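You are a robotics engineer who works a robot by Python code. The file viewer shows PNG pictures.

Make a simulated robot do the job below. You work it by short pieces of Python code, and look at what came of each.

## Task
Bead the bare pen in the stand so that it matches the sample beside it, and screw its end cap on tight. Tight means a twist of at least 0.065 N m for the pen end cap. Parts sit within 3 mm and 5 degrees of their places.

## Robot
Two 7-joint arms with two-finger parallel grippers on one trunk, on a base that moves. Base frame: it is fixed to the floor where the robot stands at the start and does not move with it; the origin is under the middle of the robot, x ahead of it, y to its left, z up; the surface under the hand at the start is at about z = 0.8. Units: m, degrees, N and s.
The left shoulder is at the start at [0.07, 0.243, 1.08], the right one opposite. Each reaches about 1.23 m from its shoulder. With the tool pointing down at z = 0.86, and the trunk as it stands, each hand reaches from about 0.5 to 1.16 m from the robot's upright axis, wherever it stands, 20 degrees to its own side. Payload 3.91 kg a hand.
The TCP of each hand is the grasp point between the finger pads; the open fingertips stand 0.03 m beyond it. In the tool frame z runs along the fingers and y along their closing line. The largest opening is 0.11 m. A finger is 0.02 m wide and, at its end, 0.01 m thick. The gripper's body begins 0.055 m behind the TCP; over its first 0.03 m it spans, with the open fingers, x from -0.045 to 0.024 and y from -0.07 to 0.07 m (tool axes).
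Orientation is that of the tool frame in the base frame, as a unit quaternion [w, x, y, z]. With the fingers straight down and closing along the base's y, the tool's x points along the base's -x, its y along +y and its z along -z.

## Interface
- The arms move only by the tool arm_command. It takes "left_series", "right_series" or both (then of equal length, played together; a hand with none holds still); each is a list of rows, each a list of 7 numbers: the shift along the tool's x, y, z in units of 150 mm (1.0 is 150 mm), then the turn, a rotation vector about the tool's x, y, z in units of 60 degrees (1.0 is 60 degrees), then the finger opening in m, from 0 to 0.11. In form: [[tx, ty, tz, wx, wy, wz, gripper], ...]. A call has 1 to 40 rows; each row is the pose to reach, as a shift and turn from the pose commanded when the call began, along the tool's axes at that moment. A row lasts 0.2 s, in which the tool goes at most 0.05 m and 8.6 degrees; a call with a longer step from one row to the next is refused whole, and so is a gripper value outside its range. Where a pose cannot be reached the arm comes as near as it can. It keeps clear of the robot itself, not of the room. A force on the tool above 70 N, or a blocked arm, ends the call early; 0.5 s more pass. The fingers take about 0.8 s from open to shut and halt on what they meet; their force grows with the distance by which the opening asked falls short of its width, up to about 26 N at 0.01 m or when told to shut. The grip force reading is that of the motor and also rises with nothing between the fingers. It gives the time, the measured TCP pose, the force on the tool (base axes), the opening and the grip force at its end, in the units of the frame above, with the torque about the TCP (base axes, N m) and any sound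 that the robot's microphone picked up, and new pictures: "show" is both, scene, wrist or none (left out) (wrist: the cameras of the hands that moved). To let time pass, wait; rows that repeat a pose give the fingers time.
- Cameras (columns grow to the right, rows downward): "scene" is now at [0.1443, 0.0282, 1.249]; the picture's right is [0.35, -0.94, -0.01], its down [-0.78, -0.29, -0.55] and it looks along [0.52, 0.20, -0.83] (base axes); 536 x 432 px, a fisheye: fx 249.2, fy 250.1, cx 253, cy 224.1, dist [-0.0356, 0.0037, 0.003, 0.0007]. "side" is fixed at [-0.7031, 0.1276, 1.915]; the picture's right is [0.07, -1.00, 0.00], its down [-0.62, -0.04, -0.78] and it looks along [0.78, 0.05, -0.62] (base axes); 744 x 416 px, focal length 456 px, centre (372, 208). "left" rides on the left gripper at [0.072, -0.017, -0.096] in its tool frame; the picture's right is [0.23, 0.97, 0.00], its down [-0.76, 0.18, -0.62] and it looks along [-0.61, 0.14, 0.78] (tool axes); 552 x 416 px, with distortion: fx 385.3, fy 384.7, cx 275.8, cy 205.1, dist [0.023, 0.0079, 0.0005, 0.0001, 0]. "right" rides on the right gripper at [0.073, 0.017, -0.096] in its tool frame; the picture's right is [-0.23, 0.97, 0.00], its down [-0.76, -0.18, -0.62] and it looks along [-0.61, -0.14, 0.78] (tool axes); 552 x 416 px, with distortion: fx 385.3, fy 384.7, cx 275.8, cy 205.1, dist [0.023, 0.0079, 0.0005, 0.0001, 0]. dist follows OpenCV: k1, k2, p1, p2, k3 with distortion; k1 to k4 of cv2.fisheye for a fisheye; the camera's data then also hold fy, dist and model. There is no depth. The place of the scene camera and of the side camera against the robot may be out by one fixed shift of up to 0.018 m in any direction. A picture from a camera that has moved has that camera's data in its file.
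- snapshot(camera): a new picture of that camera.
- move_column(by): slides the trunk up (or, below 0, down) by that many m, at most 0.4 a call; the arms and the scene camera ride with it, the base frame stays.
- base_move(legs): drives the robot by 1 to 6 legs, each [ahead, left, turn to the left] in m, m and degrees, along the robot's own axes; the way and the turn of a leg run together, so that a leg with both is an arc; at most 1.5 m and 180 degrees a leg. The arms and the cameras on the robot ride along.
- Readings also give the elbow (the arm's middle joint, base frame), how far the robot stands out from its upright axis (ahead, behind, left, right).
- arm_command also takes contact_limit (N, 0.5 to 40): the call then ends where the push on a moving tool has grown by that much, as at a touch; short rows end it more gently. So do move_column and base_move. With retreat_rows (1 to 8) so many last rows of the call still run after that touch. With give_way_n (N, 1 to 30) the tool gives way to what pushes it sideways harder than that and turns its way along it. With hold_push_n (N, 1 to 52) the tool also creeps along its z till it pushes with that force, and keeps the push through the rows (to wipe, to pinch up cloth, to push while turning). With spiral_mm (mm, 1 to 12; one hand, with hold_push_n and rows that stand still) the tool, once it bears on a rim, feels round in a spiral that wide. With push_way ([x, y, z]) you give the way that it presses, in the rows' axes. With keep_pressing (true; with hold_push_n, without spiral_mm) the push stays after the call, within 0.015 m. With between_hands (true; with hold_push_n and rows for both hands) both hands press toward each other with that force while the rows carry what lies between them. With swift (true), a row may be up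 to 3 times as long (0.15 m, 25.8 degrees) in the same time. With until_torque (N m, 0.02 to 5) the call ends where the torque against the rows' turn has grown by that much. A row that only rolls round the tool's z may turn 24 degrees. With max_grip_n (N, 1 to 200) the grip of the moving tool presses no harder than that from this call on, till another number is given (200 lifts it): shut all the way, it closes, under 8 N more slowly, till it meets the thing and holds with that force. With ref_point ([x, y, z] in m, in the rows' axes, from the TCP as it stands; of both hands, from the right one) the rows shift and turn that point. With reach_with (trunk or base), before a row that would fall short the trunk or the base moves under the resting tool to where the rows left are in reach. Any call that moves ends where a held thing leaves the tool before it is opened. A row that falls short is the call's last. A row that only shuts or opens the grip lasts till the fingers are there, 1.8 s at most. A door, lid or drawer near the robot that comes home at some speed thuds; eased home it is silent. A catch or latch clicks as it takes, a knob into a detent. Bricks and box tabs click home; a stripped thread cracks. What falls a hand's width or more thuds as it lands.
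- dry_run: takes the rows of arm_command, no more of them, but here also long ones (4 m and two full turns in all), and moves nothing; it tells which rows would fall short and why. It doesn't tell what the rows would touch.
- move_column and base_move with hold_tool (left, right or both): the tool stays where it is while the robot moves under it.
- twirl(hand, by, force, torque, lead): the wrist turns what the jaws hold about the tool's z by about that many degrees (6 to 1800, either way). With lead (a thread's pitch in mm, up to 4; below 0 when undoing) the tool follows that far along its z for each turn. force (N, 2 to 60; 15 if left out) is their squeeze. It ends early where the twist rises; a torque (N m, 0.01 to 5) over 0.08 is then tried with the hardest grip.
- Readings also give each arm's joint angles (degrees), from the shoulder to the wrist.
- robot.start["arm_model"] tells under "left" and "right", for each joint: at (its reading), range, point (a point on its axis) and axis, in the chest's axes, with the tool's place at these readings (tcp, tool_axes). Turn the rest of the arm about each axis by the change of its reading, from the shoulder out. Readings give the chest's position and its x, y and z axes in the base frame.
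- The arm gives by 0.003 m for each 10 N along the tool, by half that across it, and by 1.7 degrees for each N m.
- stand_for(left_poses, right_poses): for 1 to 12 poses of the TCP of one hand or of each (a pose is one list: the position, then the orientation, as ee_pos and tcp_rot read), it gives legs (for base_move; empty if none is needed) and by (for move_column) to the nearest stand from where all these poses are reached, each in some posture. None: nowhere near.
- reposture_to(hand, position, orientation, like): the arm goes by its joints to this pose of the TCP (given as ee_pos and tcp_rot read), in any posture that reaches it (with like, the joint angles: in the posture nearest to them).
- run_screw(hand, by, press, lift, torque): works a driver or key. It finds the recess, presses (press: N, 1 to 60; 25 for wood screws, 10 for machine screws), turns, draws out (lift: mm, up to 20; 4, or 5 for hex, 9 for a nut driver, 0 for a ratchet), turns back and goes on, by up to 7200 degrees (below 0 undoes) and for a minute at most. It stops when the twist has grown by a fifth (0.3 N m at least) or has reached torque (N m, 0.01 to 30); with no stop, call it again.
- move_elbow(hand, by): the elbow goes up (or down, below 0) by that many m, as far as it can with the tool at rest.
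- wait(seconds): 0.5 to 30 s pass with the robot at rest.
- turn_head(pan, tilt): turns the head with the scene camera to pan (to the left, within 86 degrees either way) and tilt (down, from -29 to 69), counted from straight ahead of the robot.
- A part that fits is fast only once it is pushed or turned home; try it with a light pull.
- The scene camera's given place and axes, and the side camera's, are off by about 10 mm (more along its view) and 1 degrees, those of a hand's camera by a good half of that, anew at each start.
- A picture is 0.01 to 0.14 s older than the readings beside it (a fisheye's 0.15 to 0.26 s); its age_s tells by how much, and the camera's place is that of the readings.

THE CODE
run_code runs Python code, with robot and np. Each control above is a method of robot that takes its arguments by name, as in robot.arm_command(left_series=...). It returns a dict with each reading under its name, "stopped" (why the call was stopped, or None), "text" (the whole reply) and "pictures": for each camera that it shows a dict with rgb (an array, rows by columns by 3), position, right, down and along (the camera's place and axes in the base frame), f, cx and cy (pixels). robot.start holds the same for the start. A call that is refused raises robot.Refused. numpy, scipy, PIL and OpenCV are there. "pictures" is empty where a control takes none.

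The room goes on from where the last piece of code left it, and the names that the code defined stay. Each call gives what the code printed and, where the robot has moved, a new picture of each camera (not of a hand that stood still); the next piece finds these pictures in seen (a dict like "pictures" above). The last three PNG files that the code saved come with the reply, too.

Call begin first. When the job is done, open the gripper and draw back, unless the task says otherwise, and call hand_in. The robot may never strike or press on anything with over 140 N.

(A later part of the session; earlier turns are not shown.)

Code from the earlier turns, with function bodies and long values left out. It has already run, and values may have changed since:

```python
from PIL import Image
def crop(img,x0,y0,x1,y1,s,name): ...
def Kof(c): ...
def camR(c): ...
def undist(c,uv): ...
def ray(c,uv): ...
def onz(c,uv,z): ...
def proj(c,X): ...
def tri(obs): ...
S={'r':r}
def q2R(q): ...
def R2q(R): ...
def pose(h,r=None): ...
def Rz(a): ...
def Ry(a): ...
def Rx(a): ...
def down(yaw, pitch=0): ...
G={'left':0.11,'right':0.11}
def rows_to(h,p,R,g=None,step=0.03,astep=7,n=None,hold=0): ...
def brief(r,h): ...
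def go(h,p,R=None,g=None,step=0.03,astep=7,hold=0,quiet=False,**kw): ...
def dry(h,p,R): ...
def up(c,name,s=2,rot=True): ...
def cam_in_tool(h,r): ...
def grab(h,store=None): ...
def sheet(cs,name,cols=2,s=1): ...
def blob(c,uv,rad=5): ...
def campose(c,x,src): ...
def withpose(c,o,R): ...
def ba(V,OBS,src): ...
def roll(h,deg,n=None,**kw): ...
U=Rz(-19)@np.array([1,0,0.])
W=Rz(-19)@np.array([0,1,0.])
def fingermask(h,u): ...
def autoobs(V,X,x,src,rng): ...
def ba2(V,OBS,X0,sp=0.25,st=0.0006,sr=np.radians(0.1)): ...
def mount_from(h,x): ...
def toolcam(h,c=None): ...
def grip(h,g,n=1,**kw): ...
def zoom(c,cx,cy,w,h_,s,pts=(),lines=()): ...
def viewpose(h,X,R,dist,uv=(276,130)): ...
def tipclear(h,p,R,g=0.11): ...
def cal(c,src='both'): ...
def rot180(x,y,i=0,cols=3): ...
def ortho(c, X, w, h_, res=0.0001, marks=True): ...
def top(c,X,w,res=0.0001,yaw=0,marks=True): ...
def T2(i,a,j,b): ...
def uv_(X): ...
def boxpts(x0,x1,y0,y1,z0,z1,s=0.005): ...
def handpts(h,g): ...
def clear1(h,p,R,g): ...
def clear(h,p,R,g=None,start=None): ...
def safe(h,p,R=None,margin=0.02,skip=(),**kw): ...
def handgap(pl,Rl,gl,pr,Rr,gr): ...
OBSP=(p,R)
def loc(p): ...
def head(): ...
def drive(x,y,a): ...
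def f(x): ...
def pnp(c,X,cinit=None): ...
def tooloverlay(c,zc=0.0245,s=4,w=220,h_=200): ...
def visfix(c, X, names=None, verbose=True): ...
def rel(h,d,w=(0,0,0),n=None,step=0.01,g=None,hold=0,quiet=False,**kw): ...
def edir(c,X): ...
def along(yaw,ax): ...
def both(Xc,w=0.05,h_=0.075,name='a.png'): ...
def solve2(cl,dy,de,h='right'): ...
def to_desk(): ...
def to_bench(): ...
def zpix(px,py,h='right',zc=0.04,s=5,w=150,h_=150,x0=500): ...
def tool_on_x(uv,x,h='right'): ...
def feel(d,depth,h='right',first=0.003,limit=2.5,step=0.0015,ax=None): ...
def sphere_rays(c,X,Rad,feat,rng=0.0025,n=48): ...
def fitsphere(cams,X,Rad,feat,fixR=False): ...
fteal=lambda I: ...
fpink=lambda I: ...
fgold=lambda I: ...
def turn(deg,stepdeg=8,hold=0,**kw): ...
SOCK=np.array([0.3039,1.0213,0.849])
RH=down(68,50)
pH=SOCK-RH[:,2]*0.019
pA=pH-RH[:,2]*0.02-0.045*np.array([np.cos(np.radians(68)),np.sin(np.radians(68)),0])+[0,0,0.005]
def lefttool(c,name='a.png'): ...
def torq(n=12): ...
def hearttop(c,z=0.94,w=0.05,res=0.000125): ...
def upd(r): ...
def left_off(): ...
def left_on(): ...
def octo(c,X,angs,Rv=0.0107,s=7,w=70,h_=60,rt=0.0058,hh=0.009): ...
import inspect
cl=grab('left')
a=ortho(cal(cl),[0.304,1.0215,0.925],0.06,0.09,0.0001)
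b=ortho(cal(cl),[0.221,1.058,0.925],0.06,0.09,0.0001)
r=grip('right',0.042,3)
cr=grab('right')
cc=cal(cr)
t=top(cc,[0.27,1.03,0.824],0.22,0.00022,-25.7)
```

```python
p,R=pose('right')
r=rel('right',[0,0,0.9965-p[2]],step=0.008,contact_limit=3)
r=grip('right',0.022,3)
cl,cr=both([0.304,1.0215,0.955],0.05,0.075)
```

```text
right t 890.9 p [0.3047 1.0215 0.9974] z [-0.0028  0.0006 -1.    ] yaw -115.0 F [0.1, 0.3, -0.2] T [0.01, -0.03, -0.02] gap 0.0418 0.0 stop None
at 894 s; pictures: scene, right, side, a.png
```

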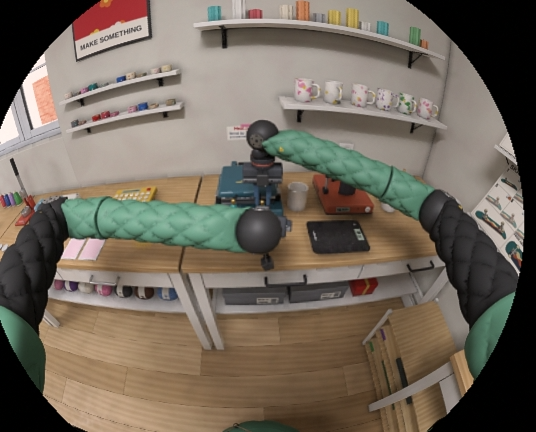

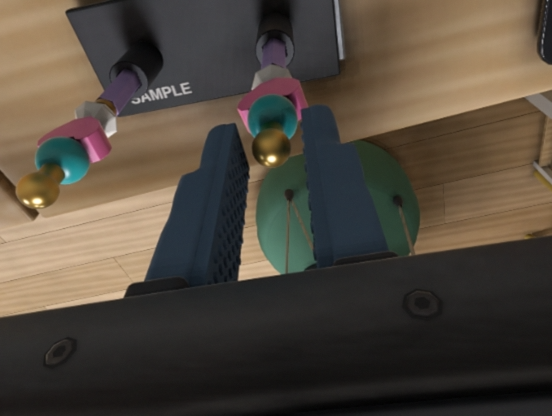

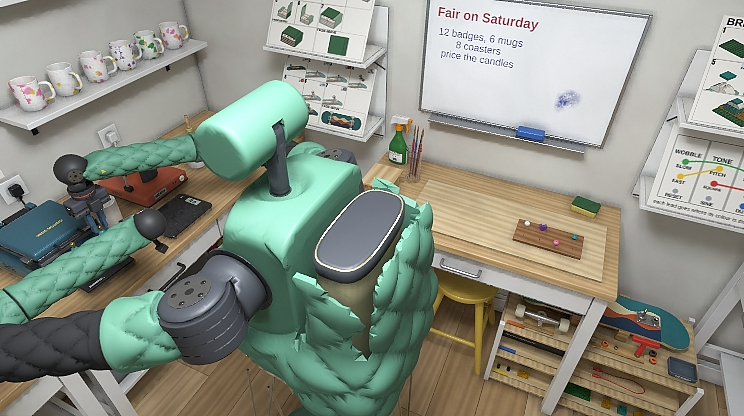

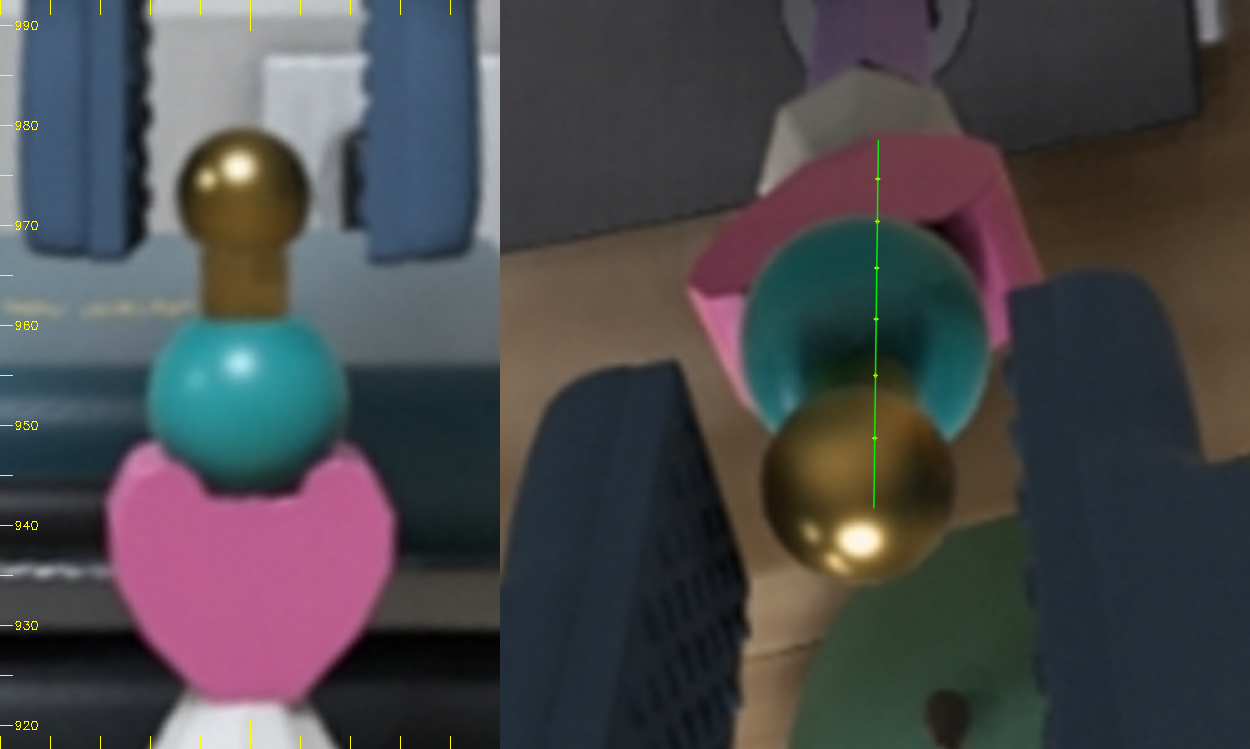

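```python
e=np.array([0.91,-0.41,0])
r=rel('right',-0.001*e+[0,0,-0.001],step=0.004,hold=1)
REF=[grab('left') for i in range(3)]
def ramp(n,deg):
    out=[]
    for i in range(n):
        rows=[[0,0,0,0,0,deg/60,G['right']]]
        r=upd(robot.arm_command(right_series=rows));T=[r['right_ft_torque'][2]]
        for k in range(2):
            r2=upd(robot.wait(seconds=0.5));T.append(r2['right_ft_torque'][2])
        p,R=pose('right');yaw=np.degrees(np.arctan2(-R[1,0],-R[0,0]))
        snd=[l for l in r['text'].split('\n') if 'sound' in l.lower() or 'heard' in l.lower()]
        print('yaw %.1f'%yaw,'Tz',T,'%.3f'%np.mean(T),'F',r2['right_mean force'],'gap',r2['right_finger_gap'],r2['right_finger_force'],r['stopped'],snd)
        out.append(np.mean(T))
        if np.mean(T)>0.13 or snd: break
    return out
r=grip('right',0,1,max_grip_n=7);brief(r,'right')
r=grip('right',0,1,max_grip_n=13);brief(r,'right')
o1=ramp(8,5)
```

```text
right t 894.2 p [0.304  1.0233 0.9959] z [-0.0034 -0.0022 -1.    ] yaw -115.0 F [-0.7, -0.2, -0.6] T [0.01, 0.01, -0.01] gap 0.0217 0.0 stop None
right t 896.9 p [0.3037 1.0229 0.9959] z [-0.0011  0.0017 -1.    ] yaw -115.0 F [-0.5, 0.1, 1.8] T [-0.03, 0.0, 0.02] gap 0.0129 6.4 stop None
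right t 897.2 p [0.3038 1.023  0.9959] z [ 0.  0. -1.] yaw -115.0 F [-0.5, -0.4, 1.9] T [-0.03, -0.01, 0.0] gap 0.0129 12.7 stop None
yaw -119.7 Tz [0.07, 0.04, 0.01] 0.040 F [0.27, -0.78, 0.01] gap 0.0129 11.9 None []
yaw -125.0 Tz [0.04, 0.03, 0.03] 0.033 F [0.52, -0.67, 1.14] gap 0.0127 11.5 None []
yaw -129.7 Tz [0.03, -0.01, 0.04] 0.020 F [0.06, 0.49, -0.08] gap 0.0127 11.9 None []
yaw -135.0 Tz [0.06, 0.04, 0.02] 0.040 F [0.47, -0.24, 1.44] gap 0.0128 12.6 None []
yaw -140.0 Tz [0.07, 0.04, 0.03] 0.047 F [0.72, -0.16, 2.23] gap 0.0128 12.4 None []
yaw -144.7 Tz [0.05, 0.05, 0.05] 0.050 F [0.28, -0.85, 1.59] gap 0.0129 11.7 None []
yaw -149.7 Tz [0.01, 0.02, 0.04] 0.023 F [0.6, -0.44, 1.68] gap 0.0129 11.9 None []
yaw -154.8 Tz [0.03, 0.08, 0.03] 0.047 F [-0.14, 0.0, 0.19] gap 0.0126 12.3 None []
at 910 s; pictures: scene, right, side
```

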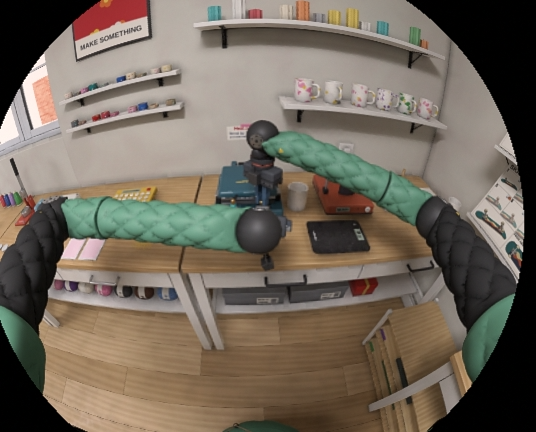

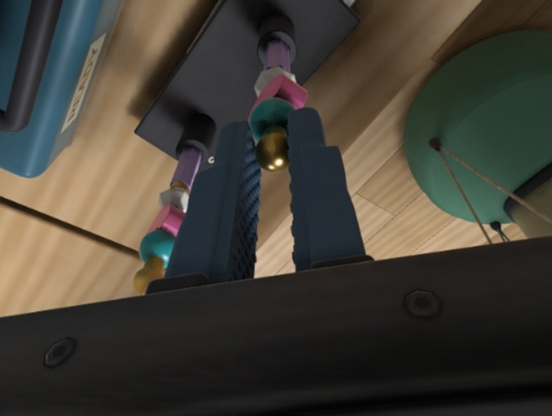

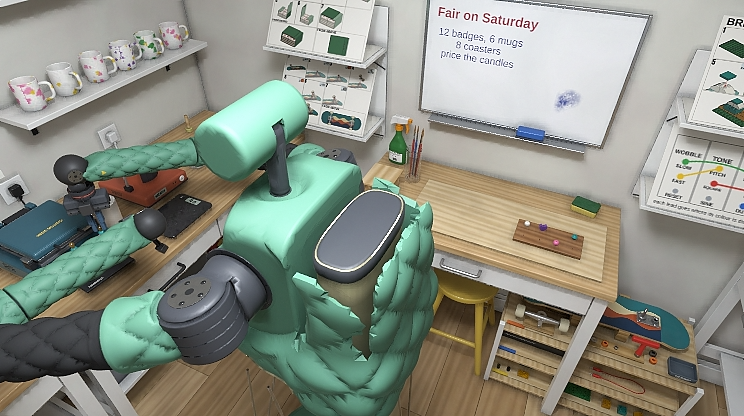

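```python
r=grip('right',0,2,max_grip_n=200);brief(r,'right')
o2=ramp(8,5)
print(np.mean(o1),np.mean(o2))
cr=grab('right');cl=grab('left')
a=ortho(cal(REF[0]),[0.304,1.0215,0.935],0.05,0.1,0.0001);b=ortho(cal(cl),[0.304,1.0215,0.935],0.05,0.1,0.0001)
Image.fromarray(np.hstack([a,b])).save('a.png')
```

```text
right t 910.2 p [0.3044 1.0224 0.9979] z [-0.0048  0.003  -1.    ] yaw -154.7 F [1.0, -1.0, 1.1] T [0.04, -0.02, 0.05] gap 0.0125 26.2 stop None
yaw -159.7 Tz [0.08, 0.05, 0.04] 0.057 F [0.37, -0.55, 1.42] gap 0.0125 26.3 None []
yaw -164.9 Tz [0.08, 0.07, 0.09] 0.080 F [0.41, -0.5, 1.88] gap 0.0125 25.9 None []
yaw -169.9 Tz [0.07, 0.03, 0.05] 0.050 F [-0.01, -0.86, 1.5] gap 0.0124 25.5 None []
yaw -175.0 Tz [0.05, 0.03, 0.06] 0.047 F [0.35, -0.95, 1.32] gap 0.0123 25.7 None []
yaw -179.9 Tz [0.07, 0.06, 0.06] 0.063 F [-0.72, -1.0, 0.08] gap 0.0123 26.9 None []
yaw 175.1 Tz [0.06, 0.08, 0.06] 0.067 F [0.46, -1.4, 1.16] gap 0.0124 25.8 None []
yaw 170.2 Tz [0.09, 0.05, 0.06] 0.067 F [0.4, -0.98, 1.81] gap 0.0124 26.1 None []
yaw 165.3 Tz [0.08, 0.05, 0.06] 0.063 F [-0.1, -1.2, 1.63] gap 0.0124 25.9 None []
0.037500000000000006 0.06166666666666667
at 924 s; pictures: scene, right, side, a.png
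```

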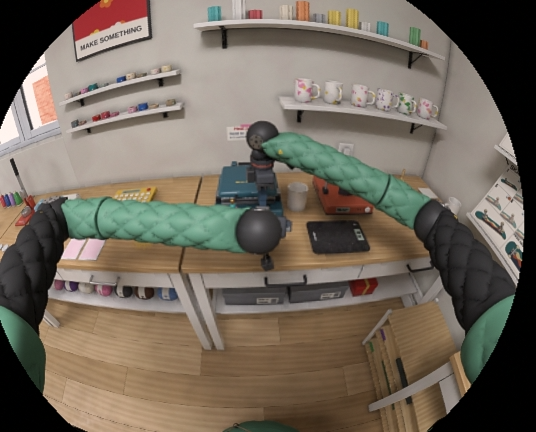

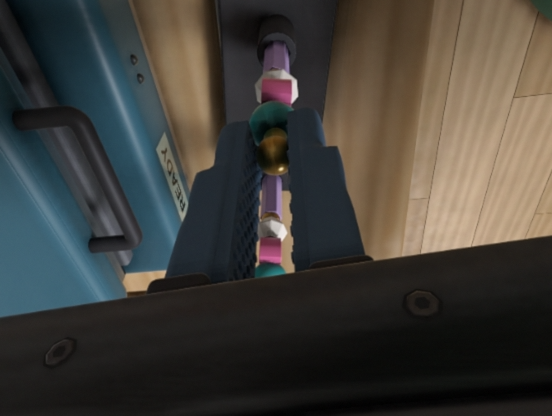

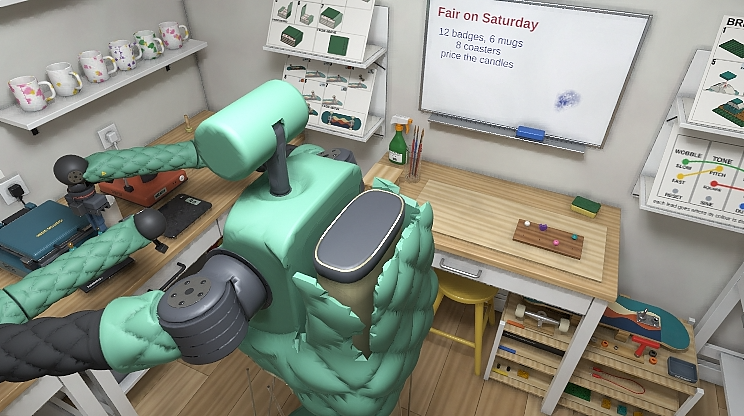

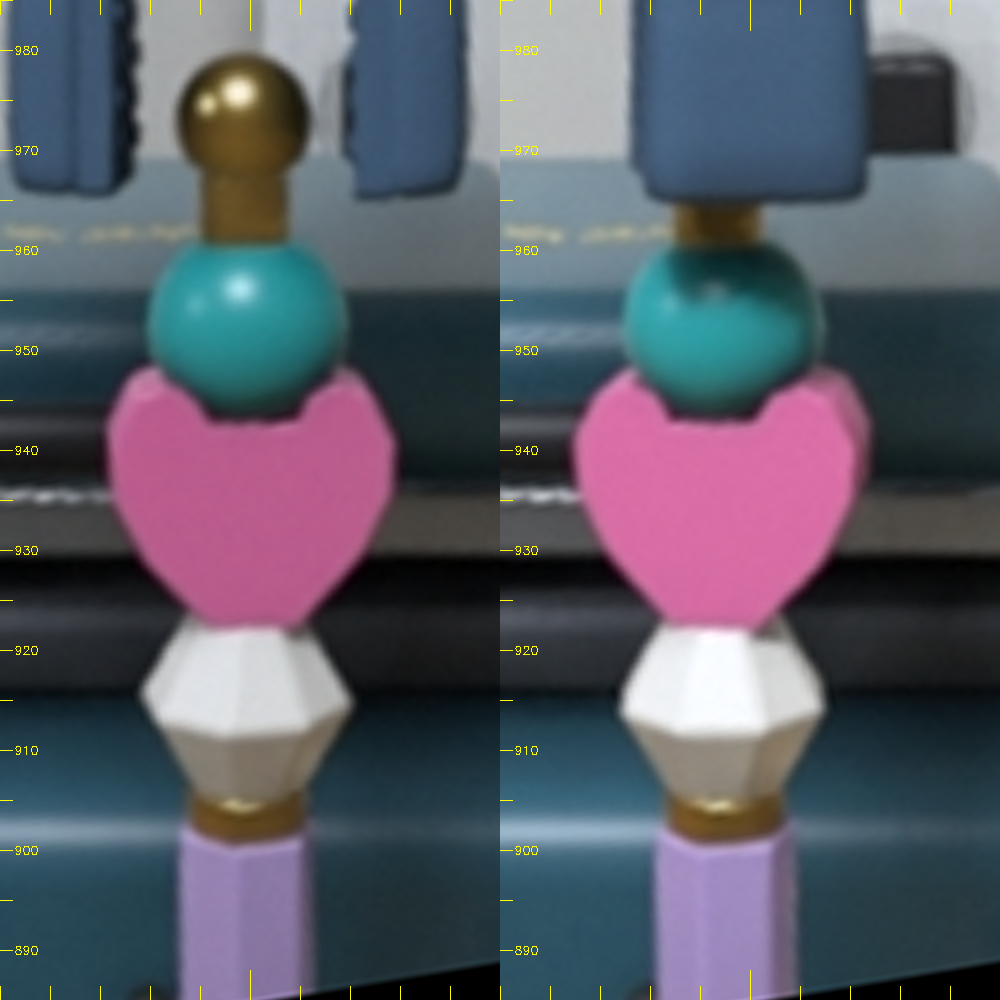

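```python
r=grip('right',0.022,3);brief(r,'right')
r=turn(-80,8)
cr=grab('right');cl=grab('left')
t=top(cal(cr),[0.27,1.03,0.824],0.22,0.00022,-25.7)
Image.fromarray(t).save('b.png')
a=ortho(cal(REF[0]),[0.304,1.0215,0.935],0.05,0.1,0.0001);b=ortho(cal(cl),[0.304,1.0215,0.935],0.05,0.1,0.0001)
Image.fromarray(np.hstack([a,b])).save('a.png')
```

```text
right t 924.6 p [0.304  1.0227 0.9979] z [-0.0042 -0.0015 -1.    ] yaw 165.3 F [-0.3, 0.2, -0.1] T [0.0, 0.0, 0.02] gap 0.0225 0.0 stop None
right t 927.2 p [0.3045 1.0228 0.9978] z [-0.006   0.0057 -1.    ] yaw -114.8 F [0.4, -0.7, -0.1] T [0.01, -0.01, 0.03] gap 0.0225 0.0 stop None
[75.2, 27.1, -75.3, 95.0, -103.1, 98.1, 68.0] ["right joints allow a turn about the tool's z of: [110.0, -240.0]"]
at 928 s; pictures: scene, right, side, b.png, a.png
```

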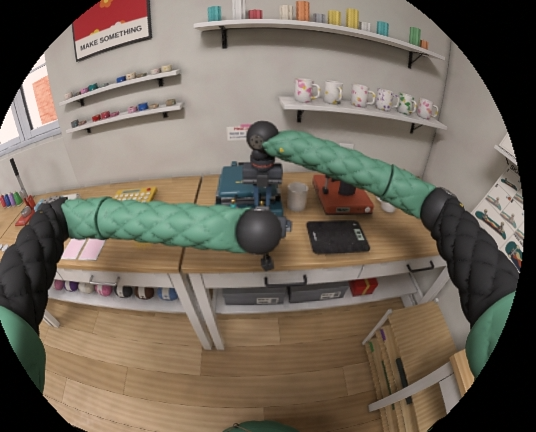

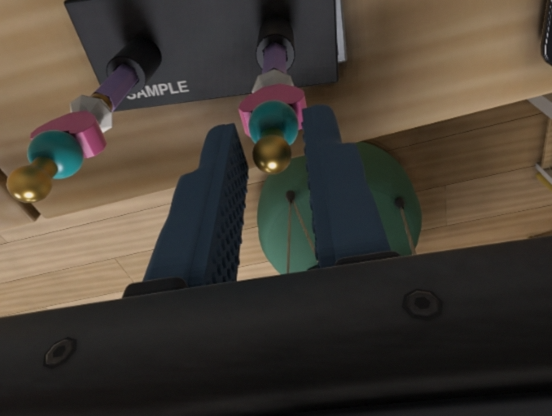

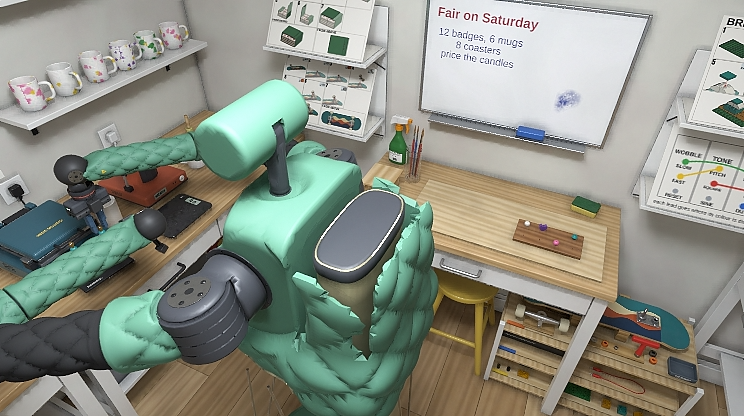

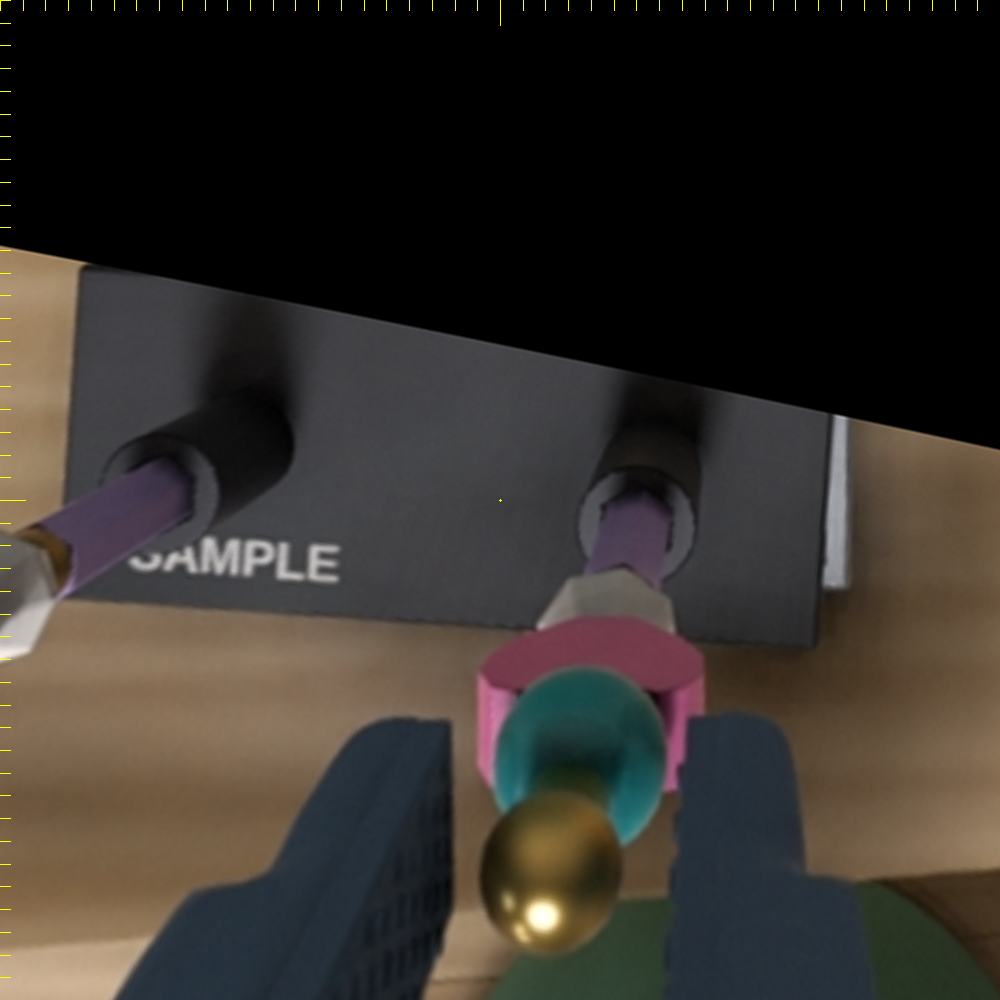

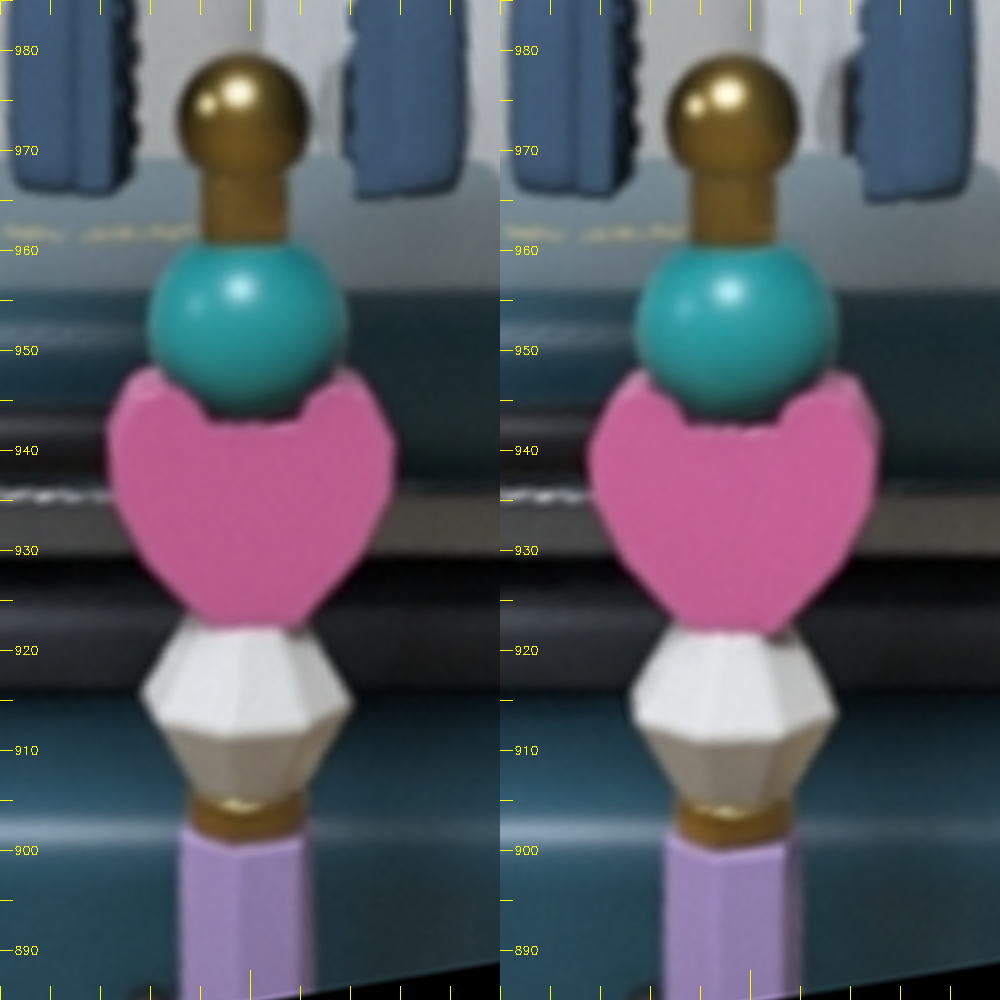

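```python
print(pH,pA,RH,W,U,SOCK,OBSP)
cc=cal(cr)
ims=[top(cc,[SOCK[0],SOCK[1],z],0.04,0.00008,-25.7) for z in (0.849,0.855,0.861)]
Image.fromarray(np.hstack(ims)).save('a.png')
REF2=[grab('left') for i in range(3)]
```

```text
[0.2984 1.0078 0.8612] [0.2759 0.9519 0.8791] [[-0.2408 -0.9272  0.287 ]
 [-0.596   0.3746  0.7103]
 [-0.766   0.     -0.6428]] [0.3256 0.9455 0.    ] [ 0.9455 -0.3256  0.    ] [0.3039 1.0213 0.849 ] (array([0.2553, 0.9081, 0.9958]), array([[-0.2693, -0.8829,  0.3846],
       [-0.5064,  0.4695,  0.7233],
       [-0.8192,  0.    , -0.5736]]))
at 930 s; pictures: scene, side, a.png
```

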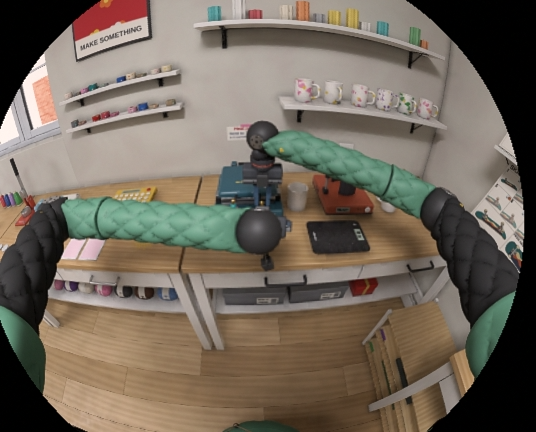

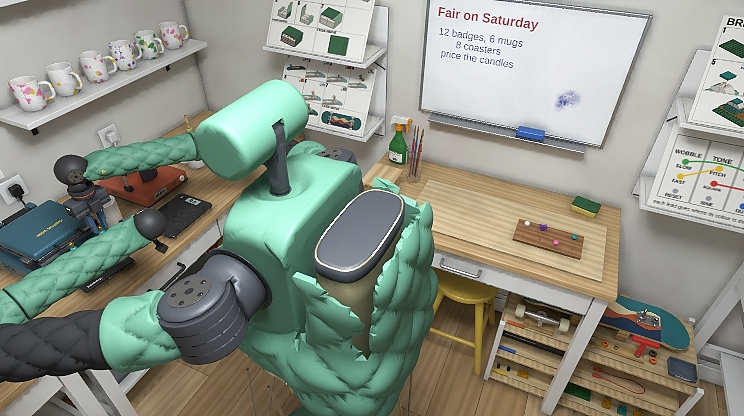

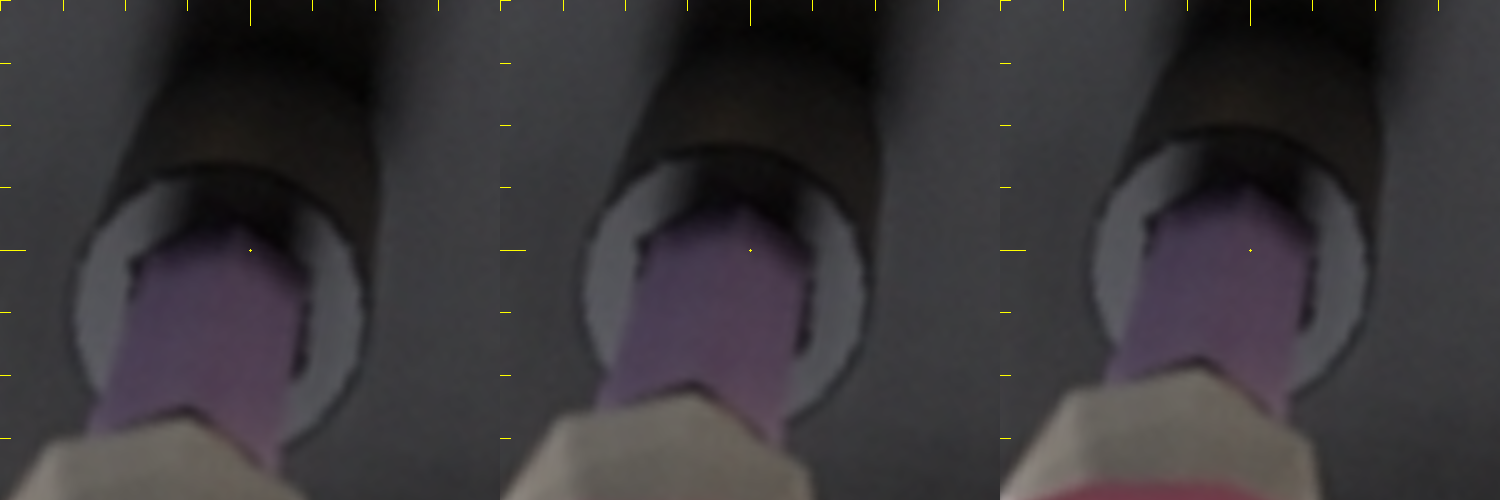

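```python
dS=-0.0014*U-0.0012*W
pH=pH+dS;pA=pA+dS;SOCK=SOCK+dS
c=left_on()
Image.fromarray(lefttool(c)).save('a.png')
```

```text
left t 938.0 p [0.296  1.0056 0.8614] z [ 0.2831  0.7094 -0.6454] yaw 67.8 F [-0.3, -0.7, -0.6] T [-0.01, 0.03, 0.0] gap 0.046 0.0 stop None
at 939 s; pictures: scene, left, side, a.png
```

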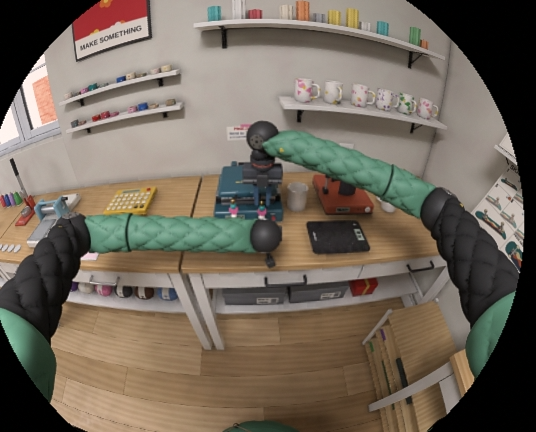

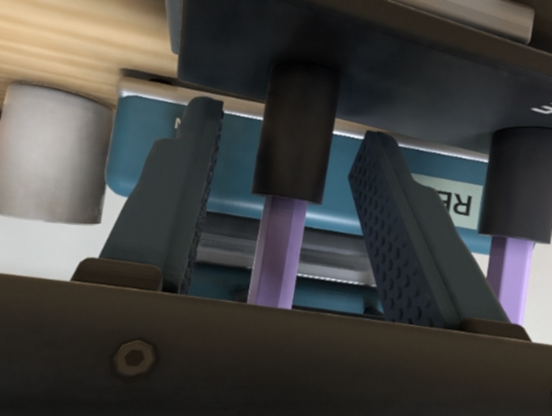

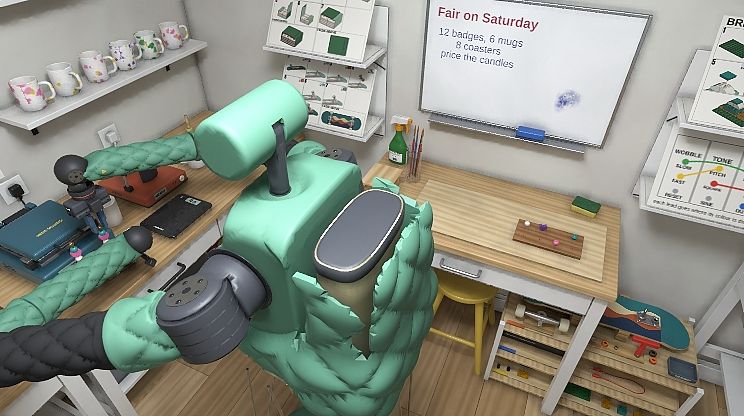

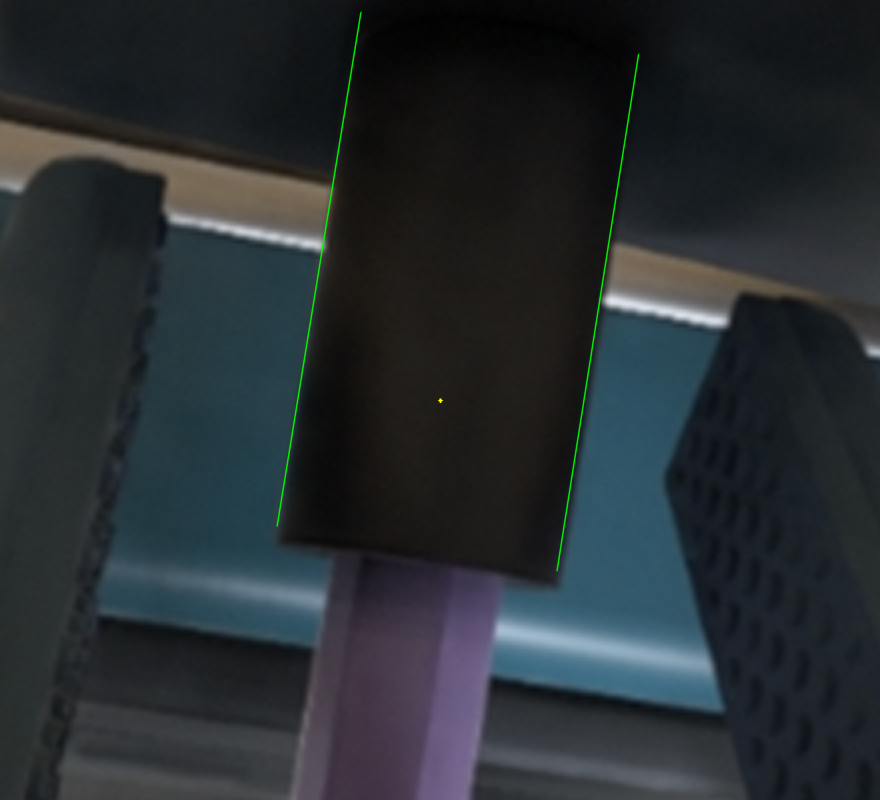

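```python
r=grip('left',0,1,max_grip_n=7);brief(r,'left')
r=grip('left',0,2,max_grip_n=200);brief(r,'left')
cr=grab('right');brief(S['r'],'right')
Image.fromarray(tooloverlay(cr,s=5,w=150,h_=150,zc=0.0245)).save('a.png')
```

```text
left t 940.7 p [0.2959 1.0053 0.8613] z [ 0.288   0.7081 -0.6446] yaw 68.0 F [-0.4, -0.1, 0.9] T [0.0, -0.06, -0.05] gap 0.0221 7.4 stop None
left t 941.2 p [0.2959 1.0054 0.8613] z [ 0.2923  0.7069 -0.6441] yaw 67.8 F [-0.7, 0.7, 1.4] T [0.06, 0.02, -0.05] gap 0.0219 26.1 stop None
right t 941.7 p [0.3047 1.0225 0.9976] z [-0.0066  0.0029 -1.    ] yaw -114.9 F [-0.1, -0.4, -0.5] T [0.01, -0.01, 0.0] gap 0.0225 0.0 stop None
at 942 s; pictures: scene, left, side, a.png
```

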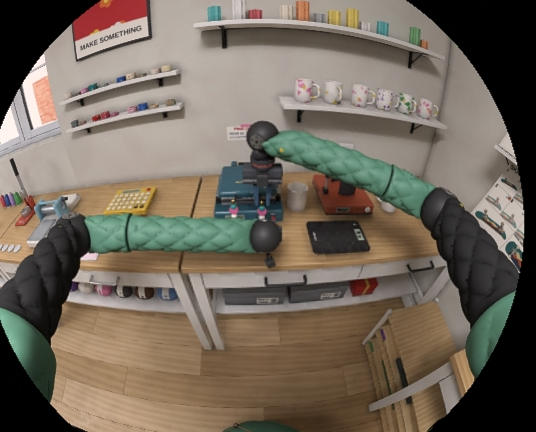

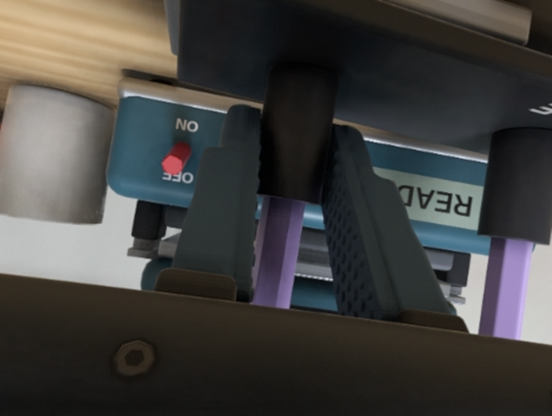

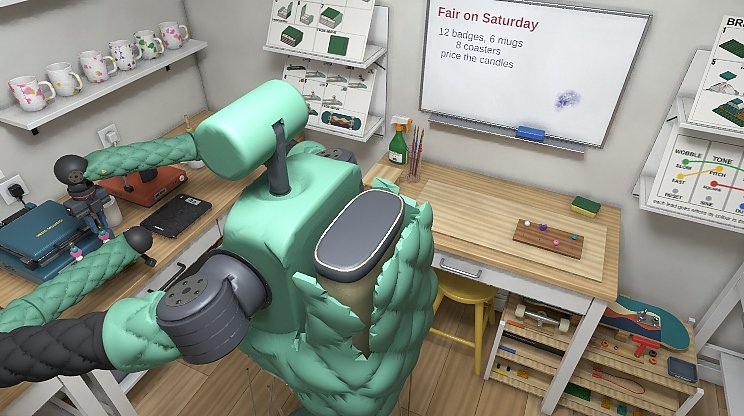

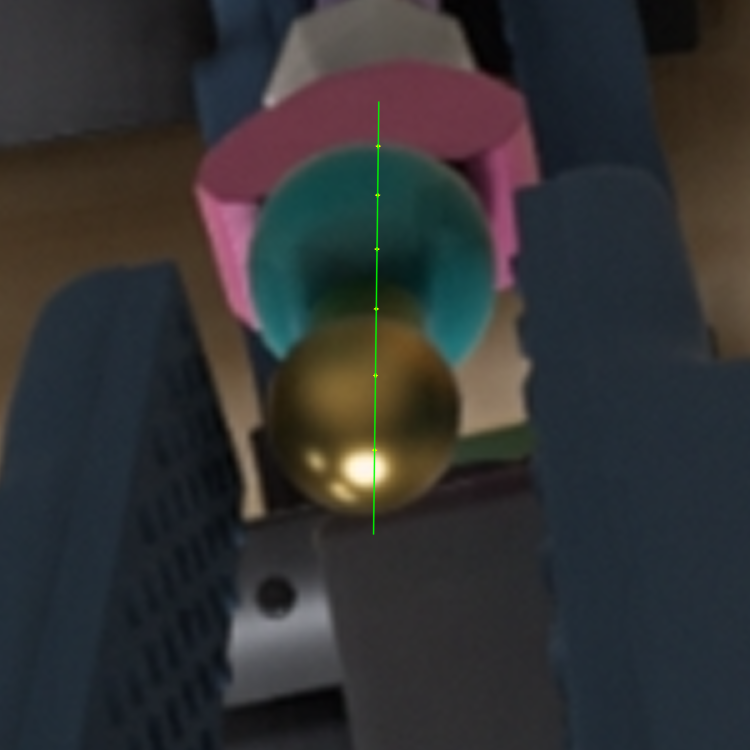

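```python
p,R=pose('right');pl,Rl=pose('left')
r=rel('right',[0.3032-p[0],1.0207-p[1],-0.001],step=0.004,hold=1)
p,R=pose('right')
print([(a,round(handgap(pl,Rl,0.022,p,Rz(a)@R,0.022),3)) for a in range(-100,230,20)])
print(clear('right',p,Rz(170)@R,0.022))
r=grip('right',0.026,2)
r=turn(-210,12)
cr=grab('right')
Image.fromarray(tooloverlay(cr,s=5,w=150,h_=150,zc=0.022)).save('a.png')
```

```text
right t 942.2 p [0.3022 1.0212 0.995 ] z [-0.0066  0.0029 -1.    ] yaw -114.9 F [-0.2, 0.2, 0.3] T [-0.01, 0.02, 0.01] gap 0.0225 0.0 stop None
[(-100, np.float64(0.03)), (-80, np.float64(0.03)), (-60, np.float64(0.029)), (-40, np.float64(0.03)), (-20, np.float64(0.033)), (0, np.float64(0.038)), (20, np.float64(0.035)), (40, np.float64(0.031)), (60, np.float64(0.029)), (80, np.float64(0.03)), (100, np.float64(0.03)), (120, np.float64(0.029)), (140, np.float64(0.03)), (160, np.float64(0.033)), (180, np.float64(0.038)), (200, np.float64(0.034)), (220, np.float64(0.031))]
{'sample': 0.035, 'bare': 0.0, 'hot': 0.05}
right t 946.8 p [0.3015 1.0201 0.9949] z [-0.007  -0.0017 -1.    ] yaw 95.4 F [0.7, -0.3, 0.7] T [0.0, 0.04, -0.01] gap 0.0263 0.0 stop None
[82.5, 28.2, -85.3, 95.2, -96.7, 91.2, -140.6] ["right joints allow a turn about the tool's z of: [320.0, -30.0]"]
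at 947 s; pictures: scene, right, side, a.png
```

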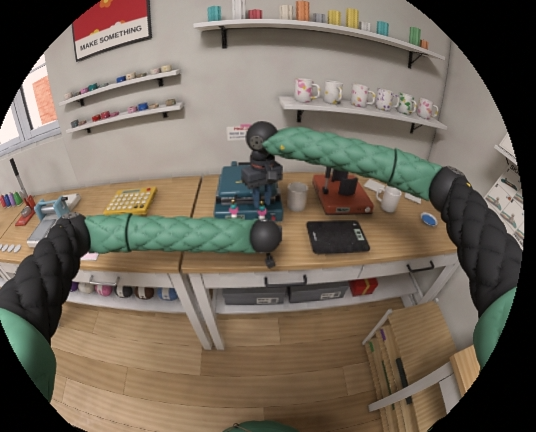

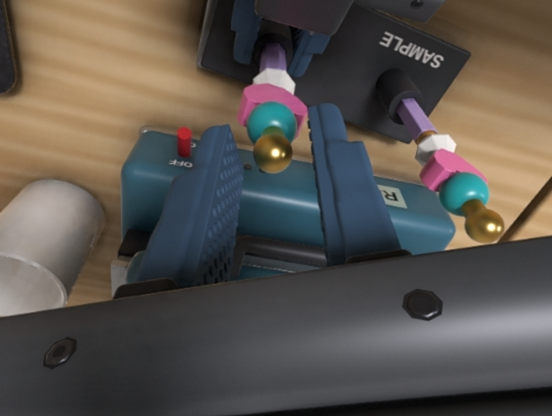

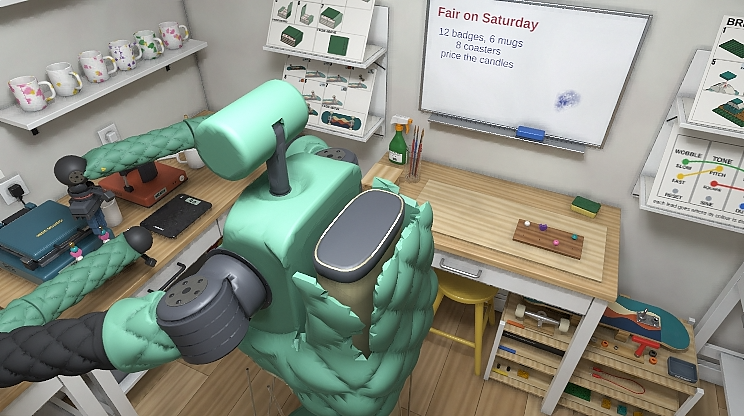

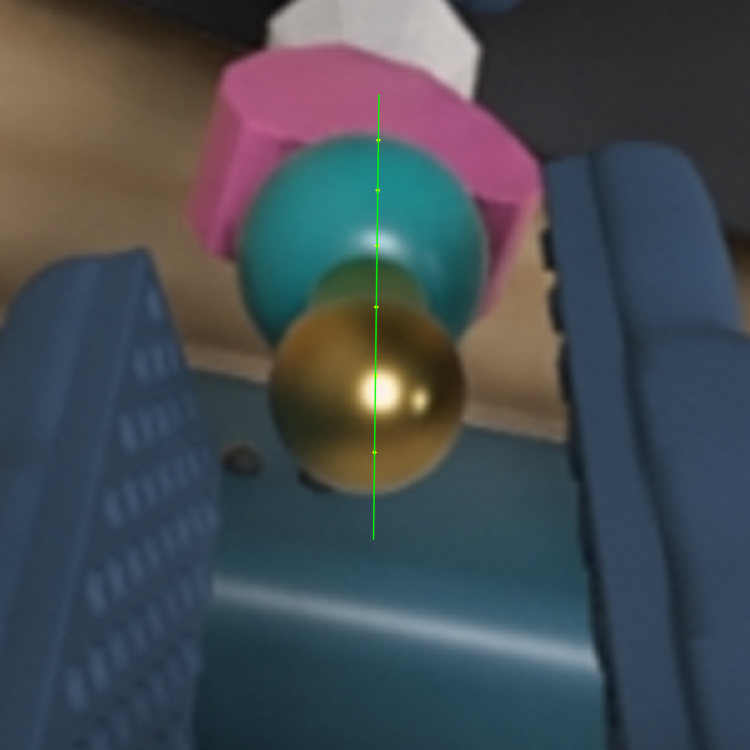

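```python
r=rel('right',[0.0007,0.0006,0],step=0.004,hold=1)
r=grip('right',0.02,1)
r=grip('right',0,1,max_grip_n=8);brief(r,'right')
r=grip('right',0,2,max_grip_n=200);brief(r,'right')
LOG=[]
def ramp2(n,deg=20,sd=5,lim=0.14,**kw):
    for i in range(n):
        k=int(np.ceil(abs(deg)/sd))
        rows=[[0,0,0,0,0,deg*(j+1)/k/60,G['right']] for j in range(k)]
        r=upd(robot.arm_command(right_series=rows,until_torque=0.13,**kw));r2=upd(robot.wait(seconds=0.5))
        p,R=pose('right');pl,_=pose('left');yaw=np.degrees(np.arctan2(-R[1,0],-R[0,0]))
        Tr=[x['right_ft_torque'][2] for x in (r,r2)]
        Fl=np.array(r2['left_mean force']);arm=SOCK-pl
        Tl=[round(x['left_ft_torque'][2]-(arm[0]*Fl[1]-arm[1]*Fl[0]),3) for x in (r,r2)]
        snd=[l for l in (r['text']+r2['text']).split('\n') if 'sound' in l.lower() or 'heard' in l.lower()]
        print('yaw %.0f j7 %.0f'%(yaw,r['right_joint angles'][6]),'TR',Tr,'TL',[float(x) for x in Tl],'F',r2['right_mean force'],'p',p,'gap',r2['right_finger_gap'],r['stopped'],snd)
        LOG.append((yaw,Tr,Tl))
        if abs(np.mean(Tr))>lim or snd or r['stopped']: break
ramp2(7)
```

```text
right t 947.7 p [0.3017 1.0205 0.9954] z [-0.0071  0.0011 -1.    ] yaw 95.1 F [0.2, -0.6, 1.3] T [-0.01, -0.02, -0.02] gap 0.0263 0.1 stop None
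right t 949.3 p [0.3016 1.0205 0.9952] z [-0.0071  0.0011 -1.    ] yaw 95.1 F [-0.3, -0.6, 1.0] T [-0.03, 0.0, -0.01] gap 0.0128 7.4 stop None
right t 949.9 p [0.3019 1.0207 0.9954] z [-0.0071  0.0011 -1.    ] yaw 95.1 F [0.6, -0.7, -0.1] T [0.03, 0.03, -0.01] gap 0.012 24.7 stop None
yaw 75 j7 -121 TR [0.04, 0.04] TL [-0.085, -0.025] F [-1.22, -0.16, 1.57] p [0.3021 1.0203 0.9951] gap 0.0126 None []
yaw 55 j7 -100 TR [0.1, 0.04] TL [-0.134, -0.064] F [-1.06, 0.52, 1.44] p [0.3018 1.0202 0.995 ] gap 0.0126 None []
yaw 35 j7 -81 TR [0.08, 0.09] TL [-0.243, -0.213] F [-0.39, -0.21, 1.77] p [0.3033 1.0202 0.9944] gap 0.0126 None []
yaw 15 j7 -61 TR [0.12, 0.09] TL [-0.248, -0.158] F [-0.47, -0.05, -0.38] p [0.3034 1.0202 0.9945] gap 0.0126 None []
yaw -5 j7 -41 TR [0.05, 0.05] TL [-0.174, -0.164] F [1.05, -0.58, 0.13] p [0.3031 1.0204 0.9948] gap 0.0126 None []
yaw -25 j7 -21 TR [0.08, 0.08] TL [-0.175, -0.235] F [0.04, -0.57, 1.73] p [0.3036 1.0203 0.9946] gap 0.0126 None []
yaw -45 j7 -1 TR [0.07, 0.03] TL [-0.202, -0.152] F [0.64, -0.22, 0.04] p [0.3032 1.0202 0.9948] gap 0.0126 None []
at 962 s; pictures: scene, right, side
```

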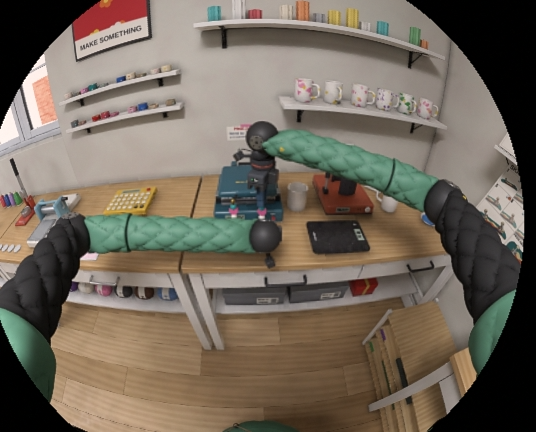

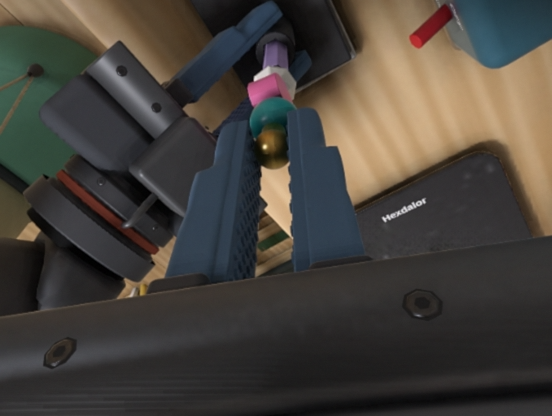

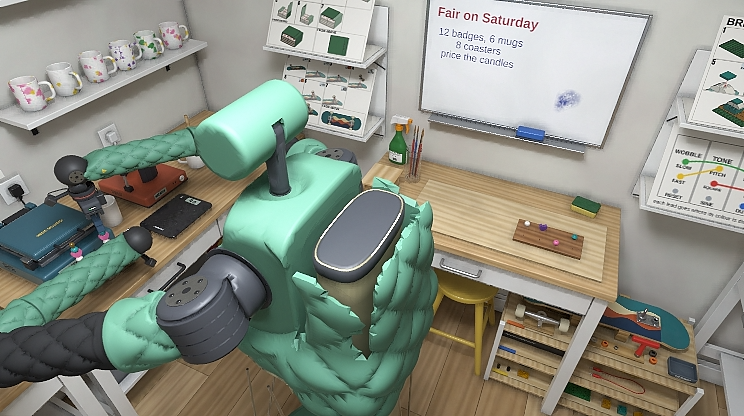

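```python
ramp2(8)
print(np.mean([l[1] for l in LOG],0))
```

```text
yaw -65 j7 19 TR [0.11, 0.02] TL [-0.226, -0.176] F [0.4, -0.49, 0.69] p [0.3033 1.0203 0.9947] gap 0.0126 None []
yaw -85 j7 39 TR [0.05, 0.08] TL [-0.145, -0.135] F [-1.11, 0.01, 0.05] p [0.3034 1.02   0.9947] gap 0.0126 None []
yaw -105 j7 58 TR [0.06, 0.08] TL [-0.082, -0.182] F [-0.84, 0.03, 1.06] p [0.3036 1.0203 0.9947] gap 0.0126 None []
yaw -125 j7 78 TR [0.08, 0.07] TL [-0.154, -0.114] F [-0.26, -0.13, 0.09] p [0.3033 1.0203 0.9948] gap 0.0126 None []
yaw -145 j7 98 TR [0.06, 0.05] TL [-0.19, -0.14] F [-0.32, 0.22, -0.01] p [0.3035 1.0204 0.9948] gap 0.0126 None []
yaw -165 j7 118 TR [0.06, 0.08] TL [-0.14, -0.16] F [-0.44, -0.38, 0.26] p [0.3042 1.0211 0.9958] gap 0.0126 None []
yaw 175 j7 137 TR [0.11, 0.11] TL [-0.096, -0.186] F [-0.23, -0.39, 1.42] p [0.3039 1.0209 0.9957] gap 0.0126 None []
yaw 155 j7 157 TR [0.09, 0.06] TL [-0.218, -0.158] F [-0.25, 0.63, -0.19] p [0.304  1.0206 0.9957] gap 0.0126 None []
[0.0773 0.0647]
at 975 s; pictures: scene, right, side
```

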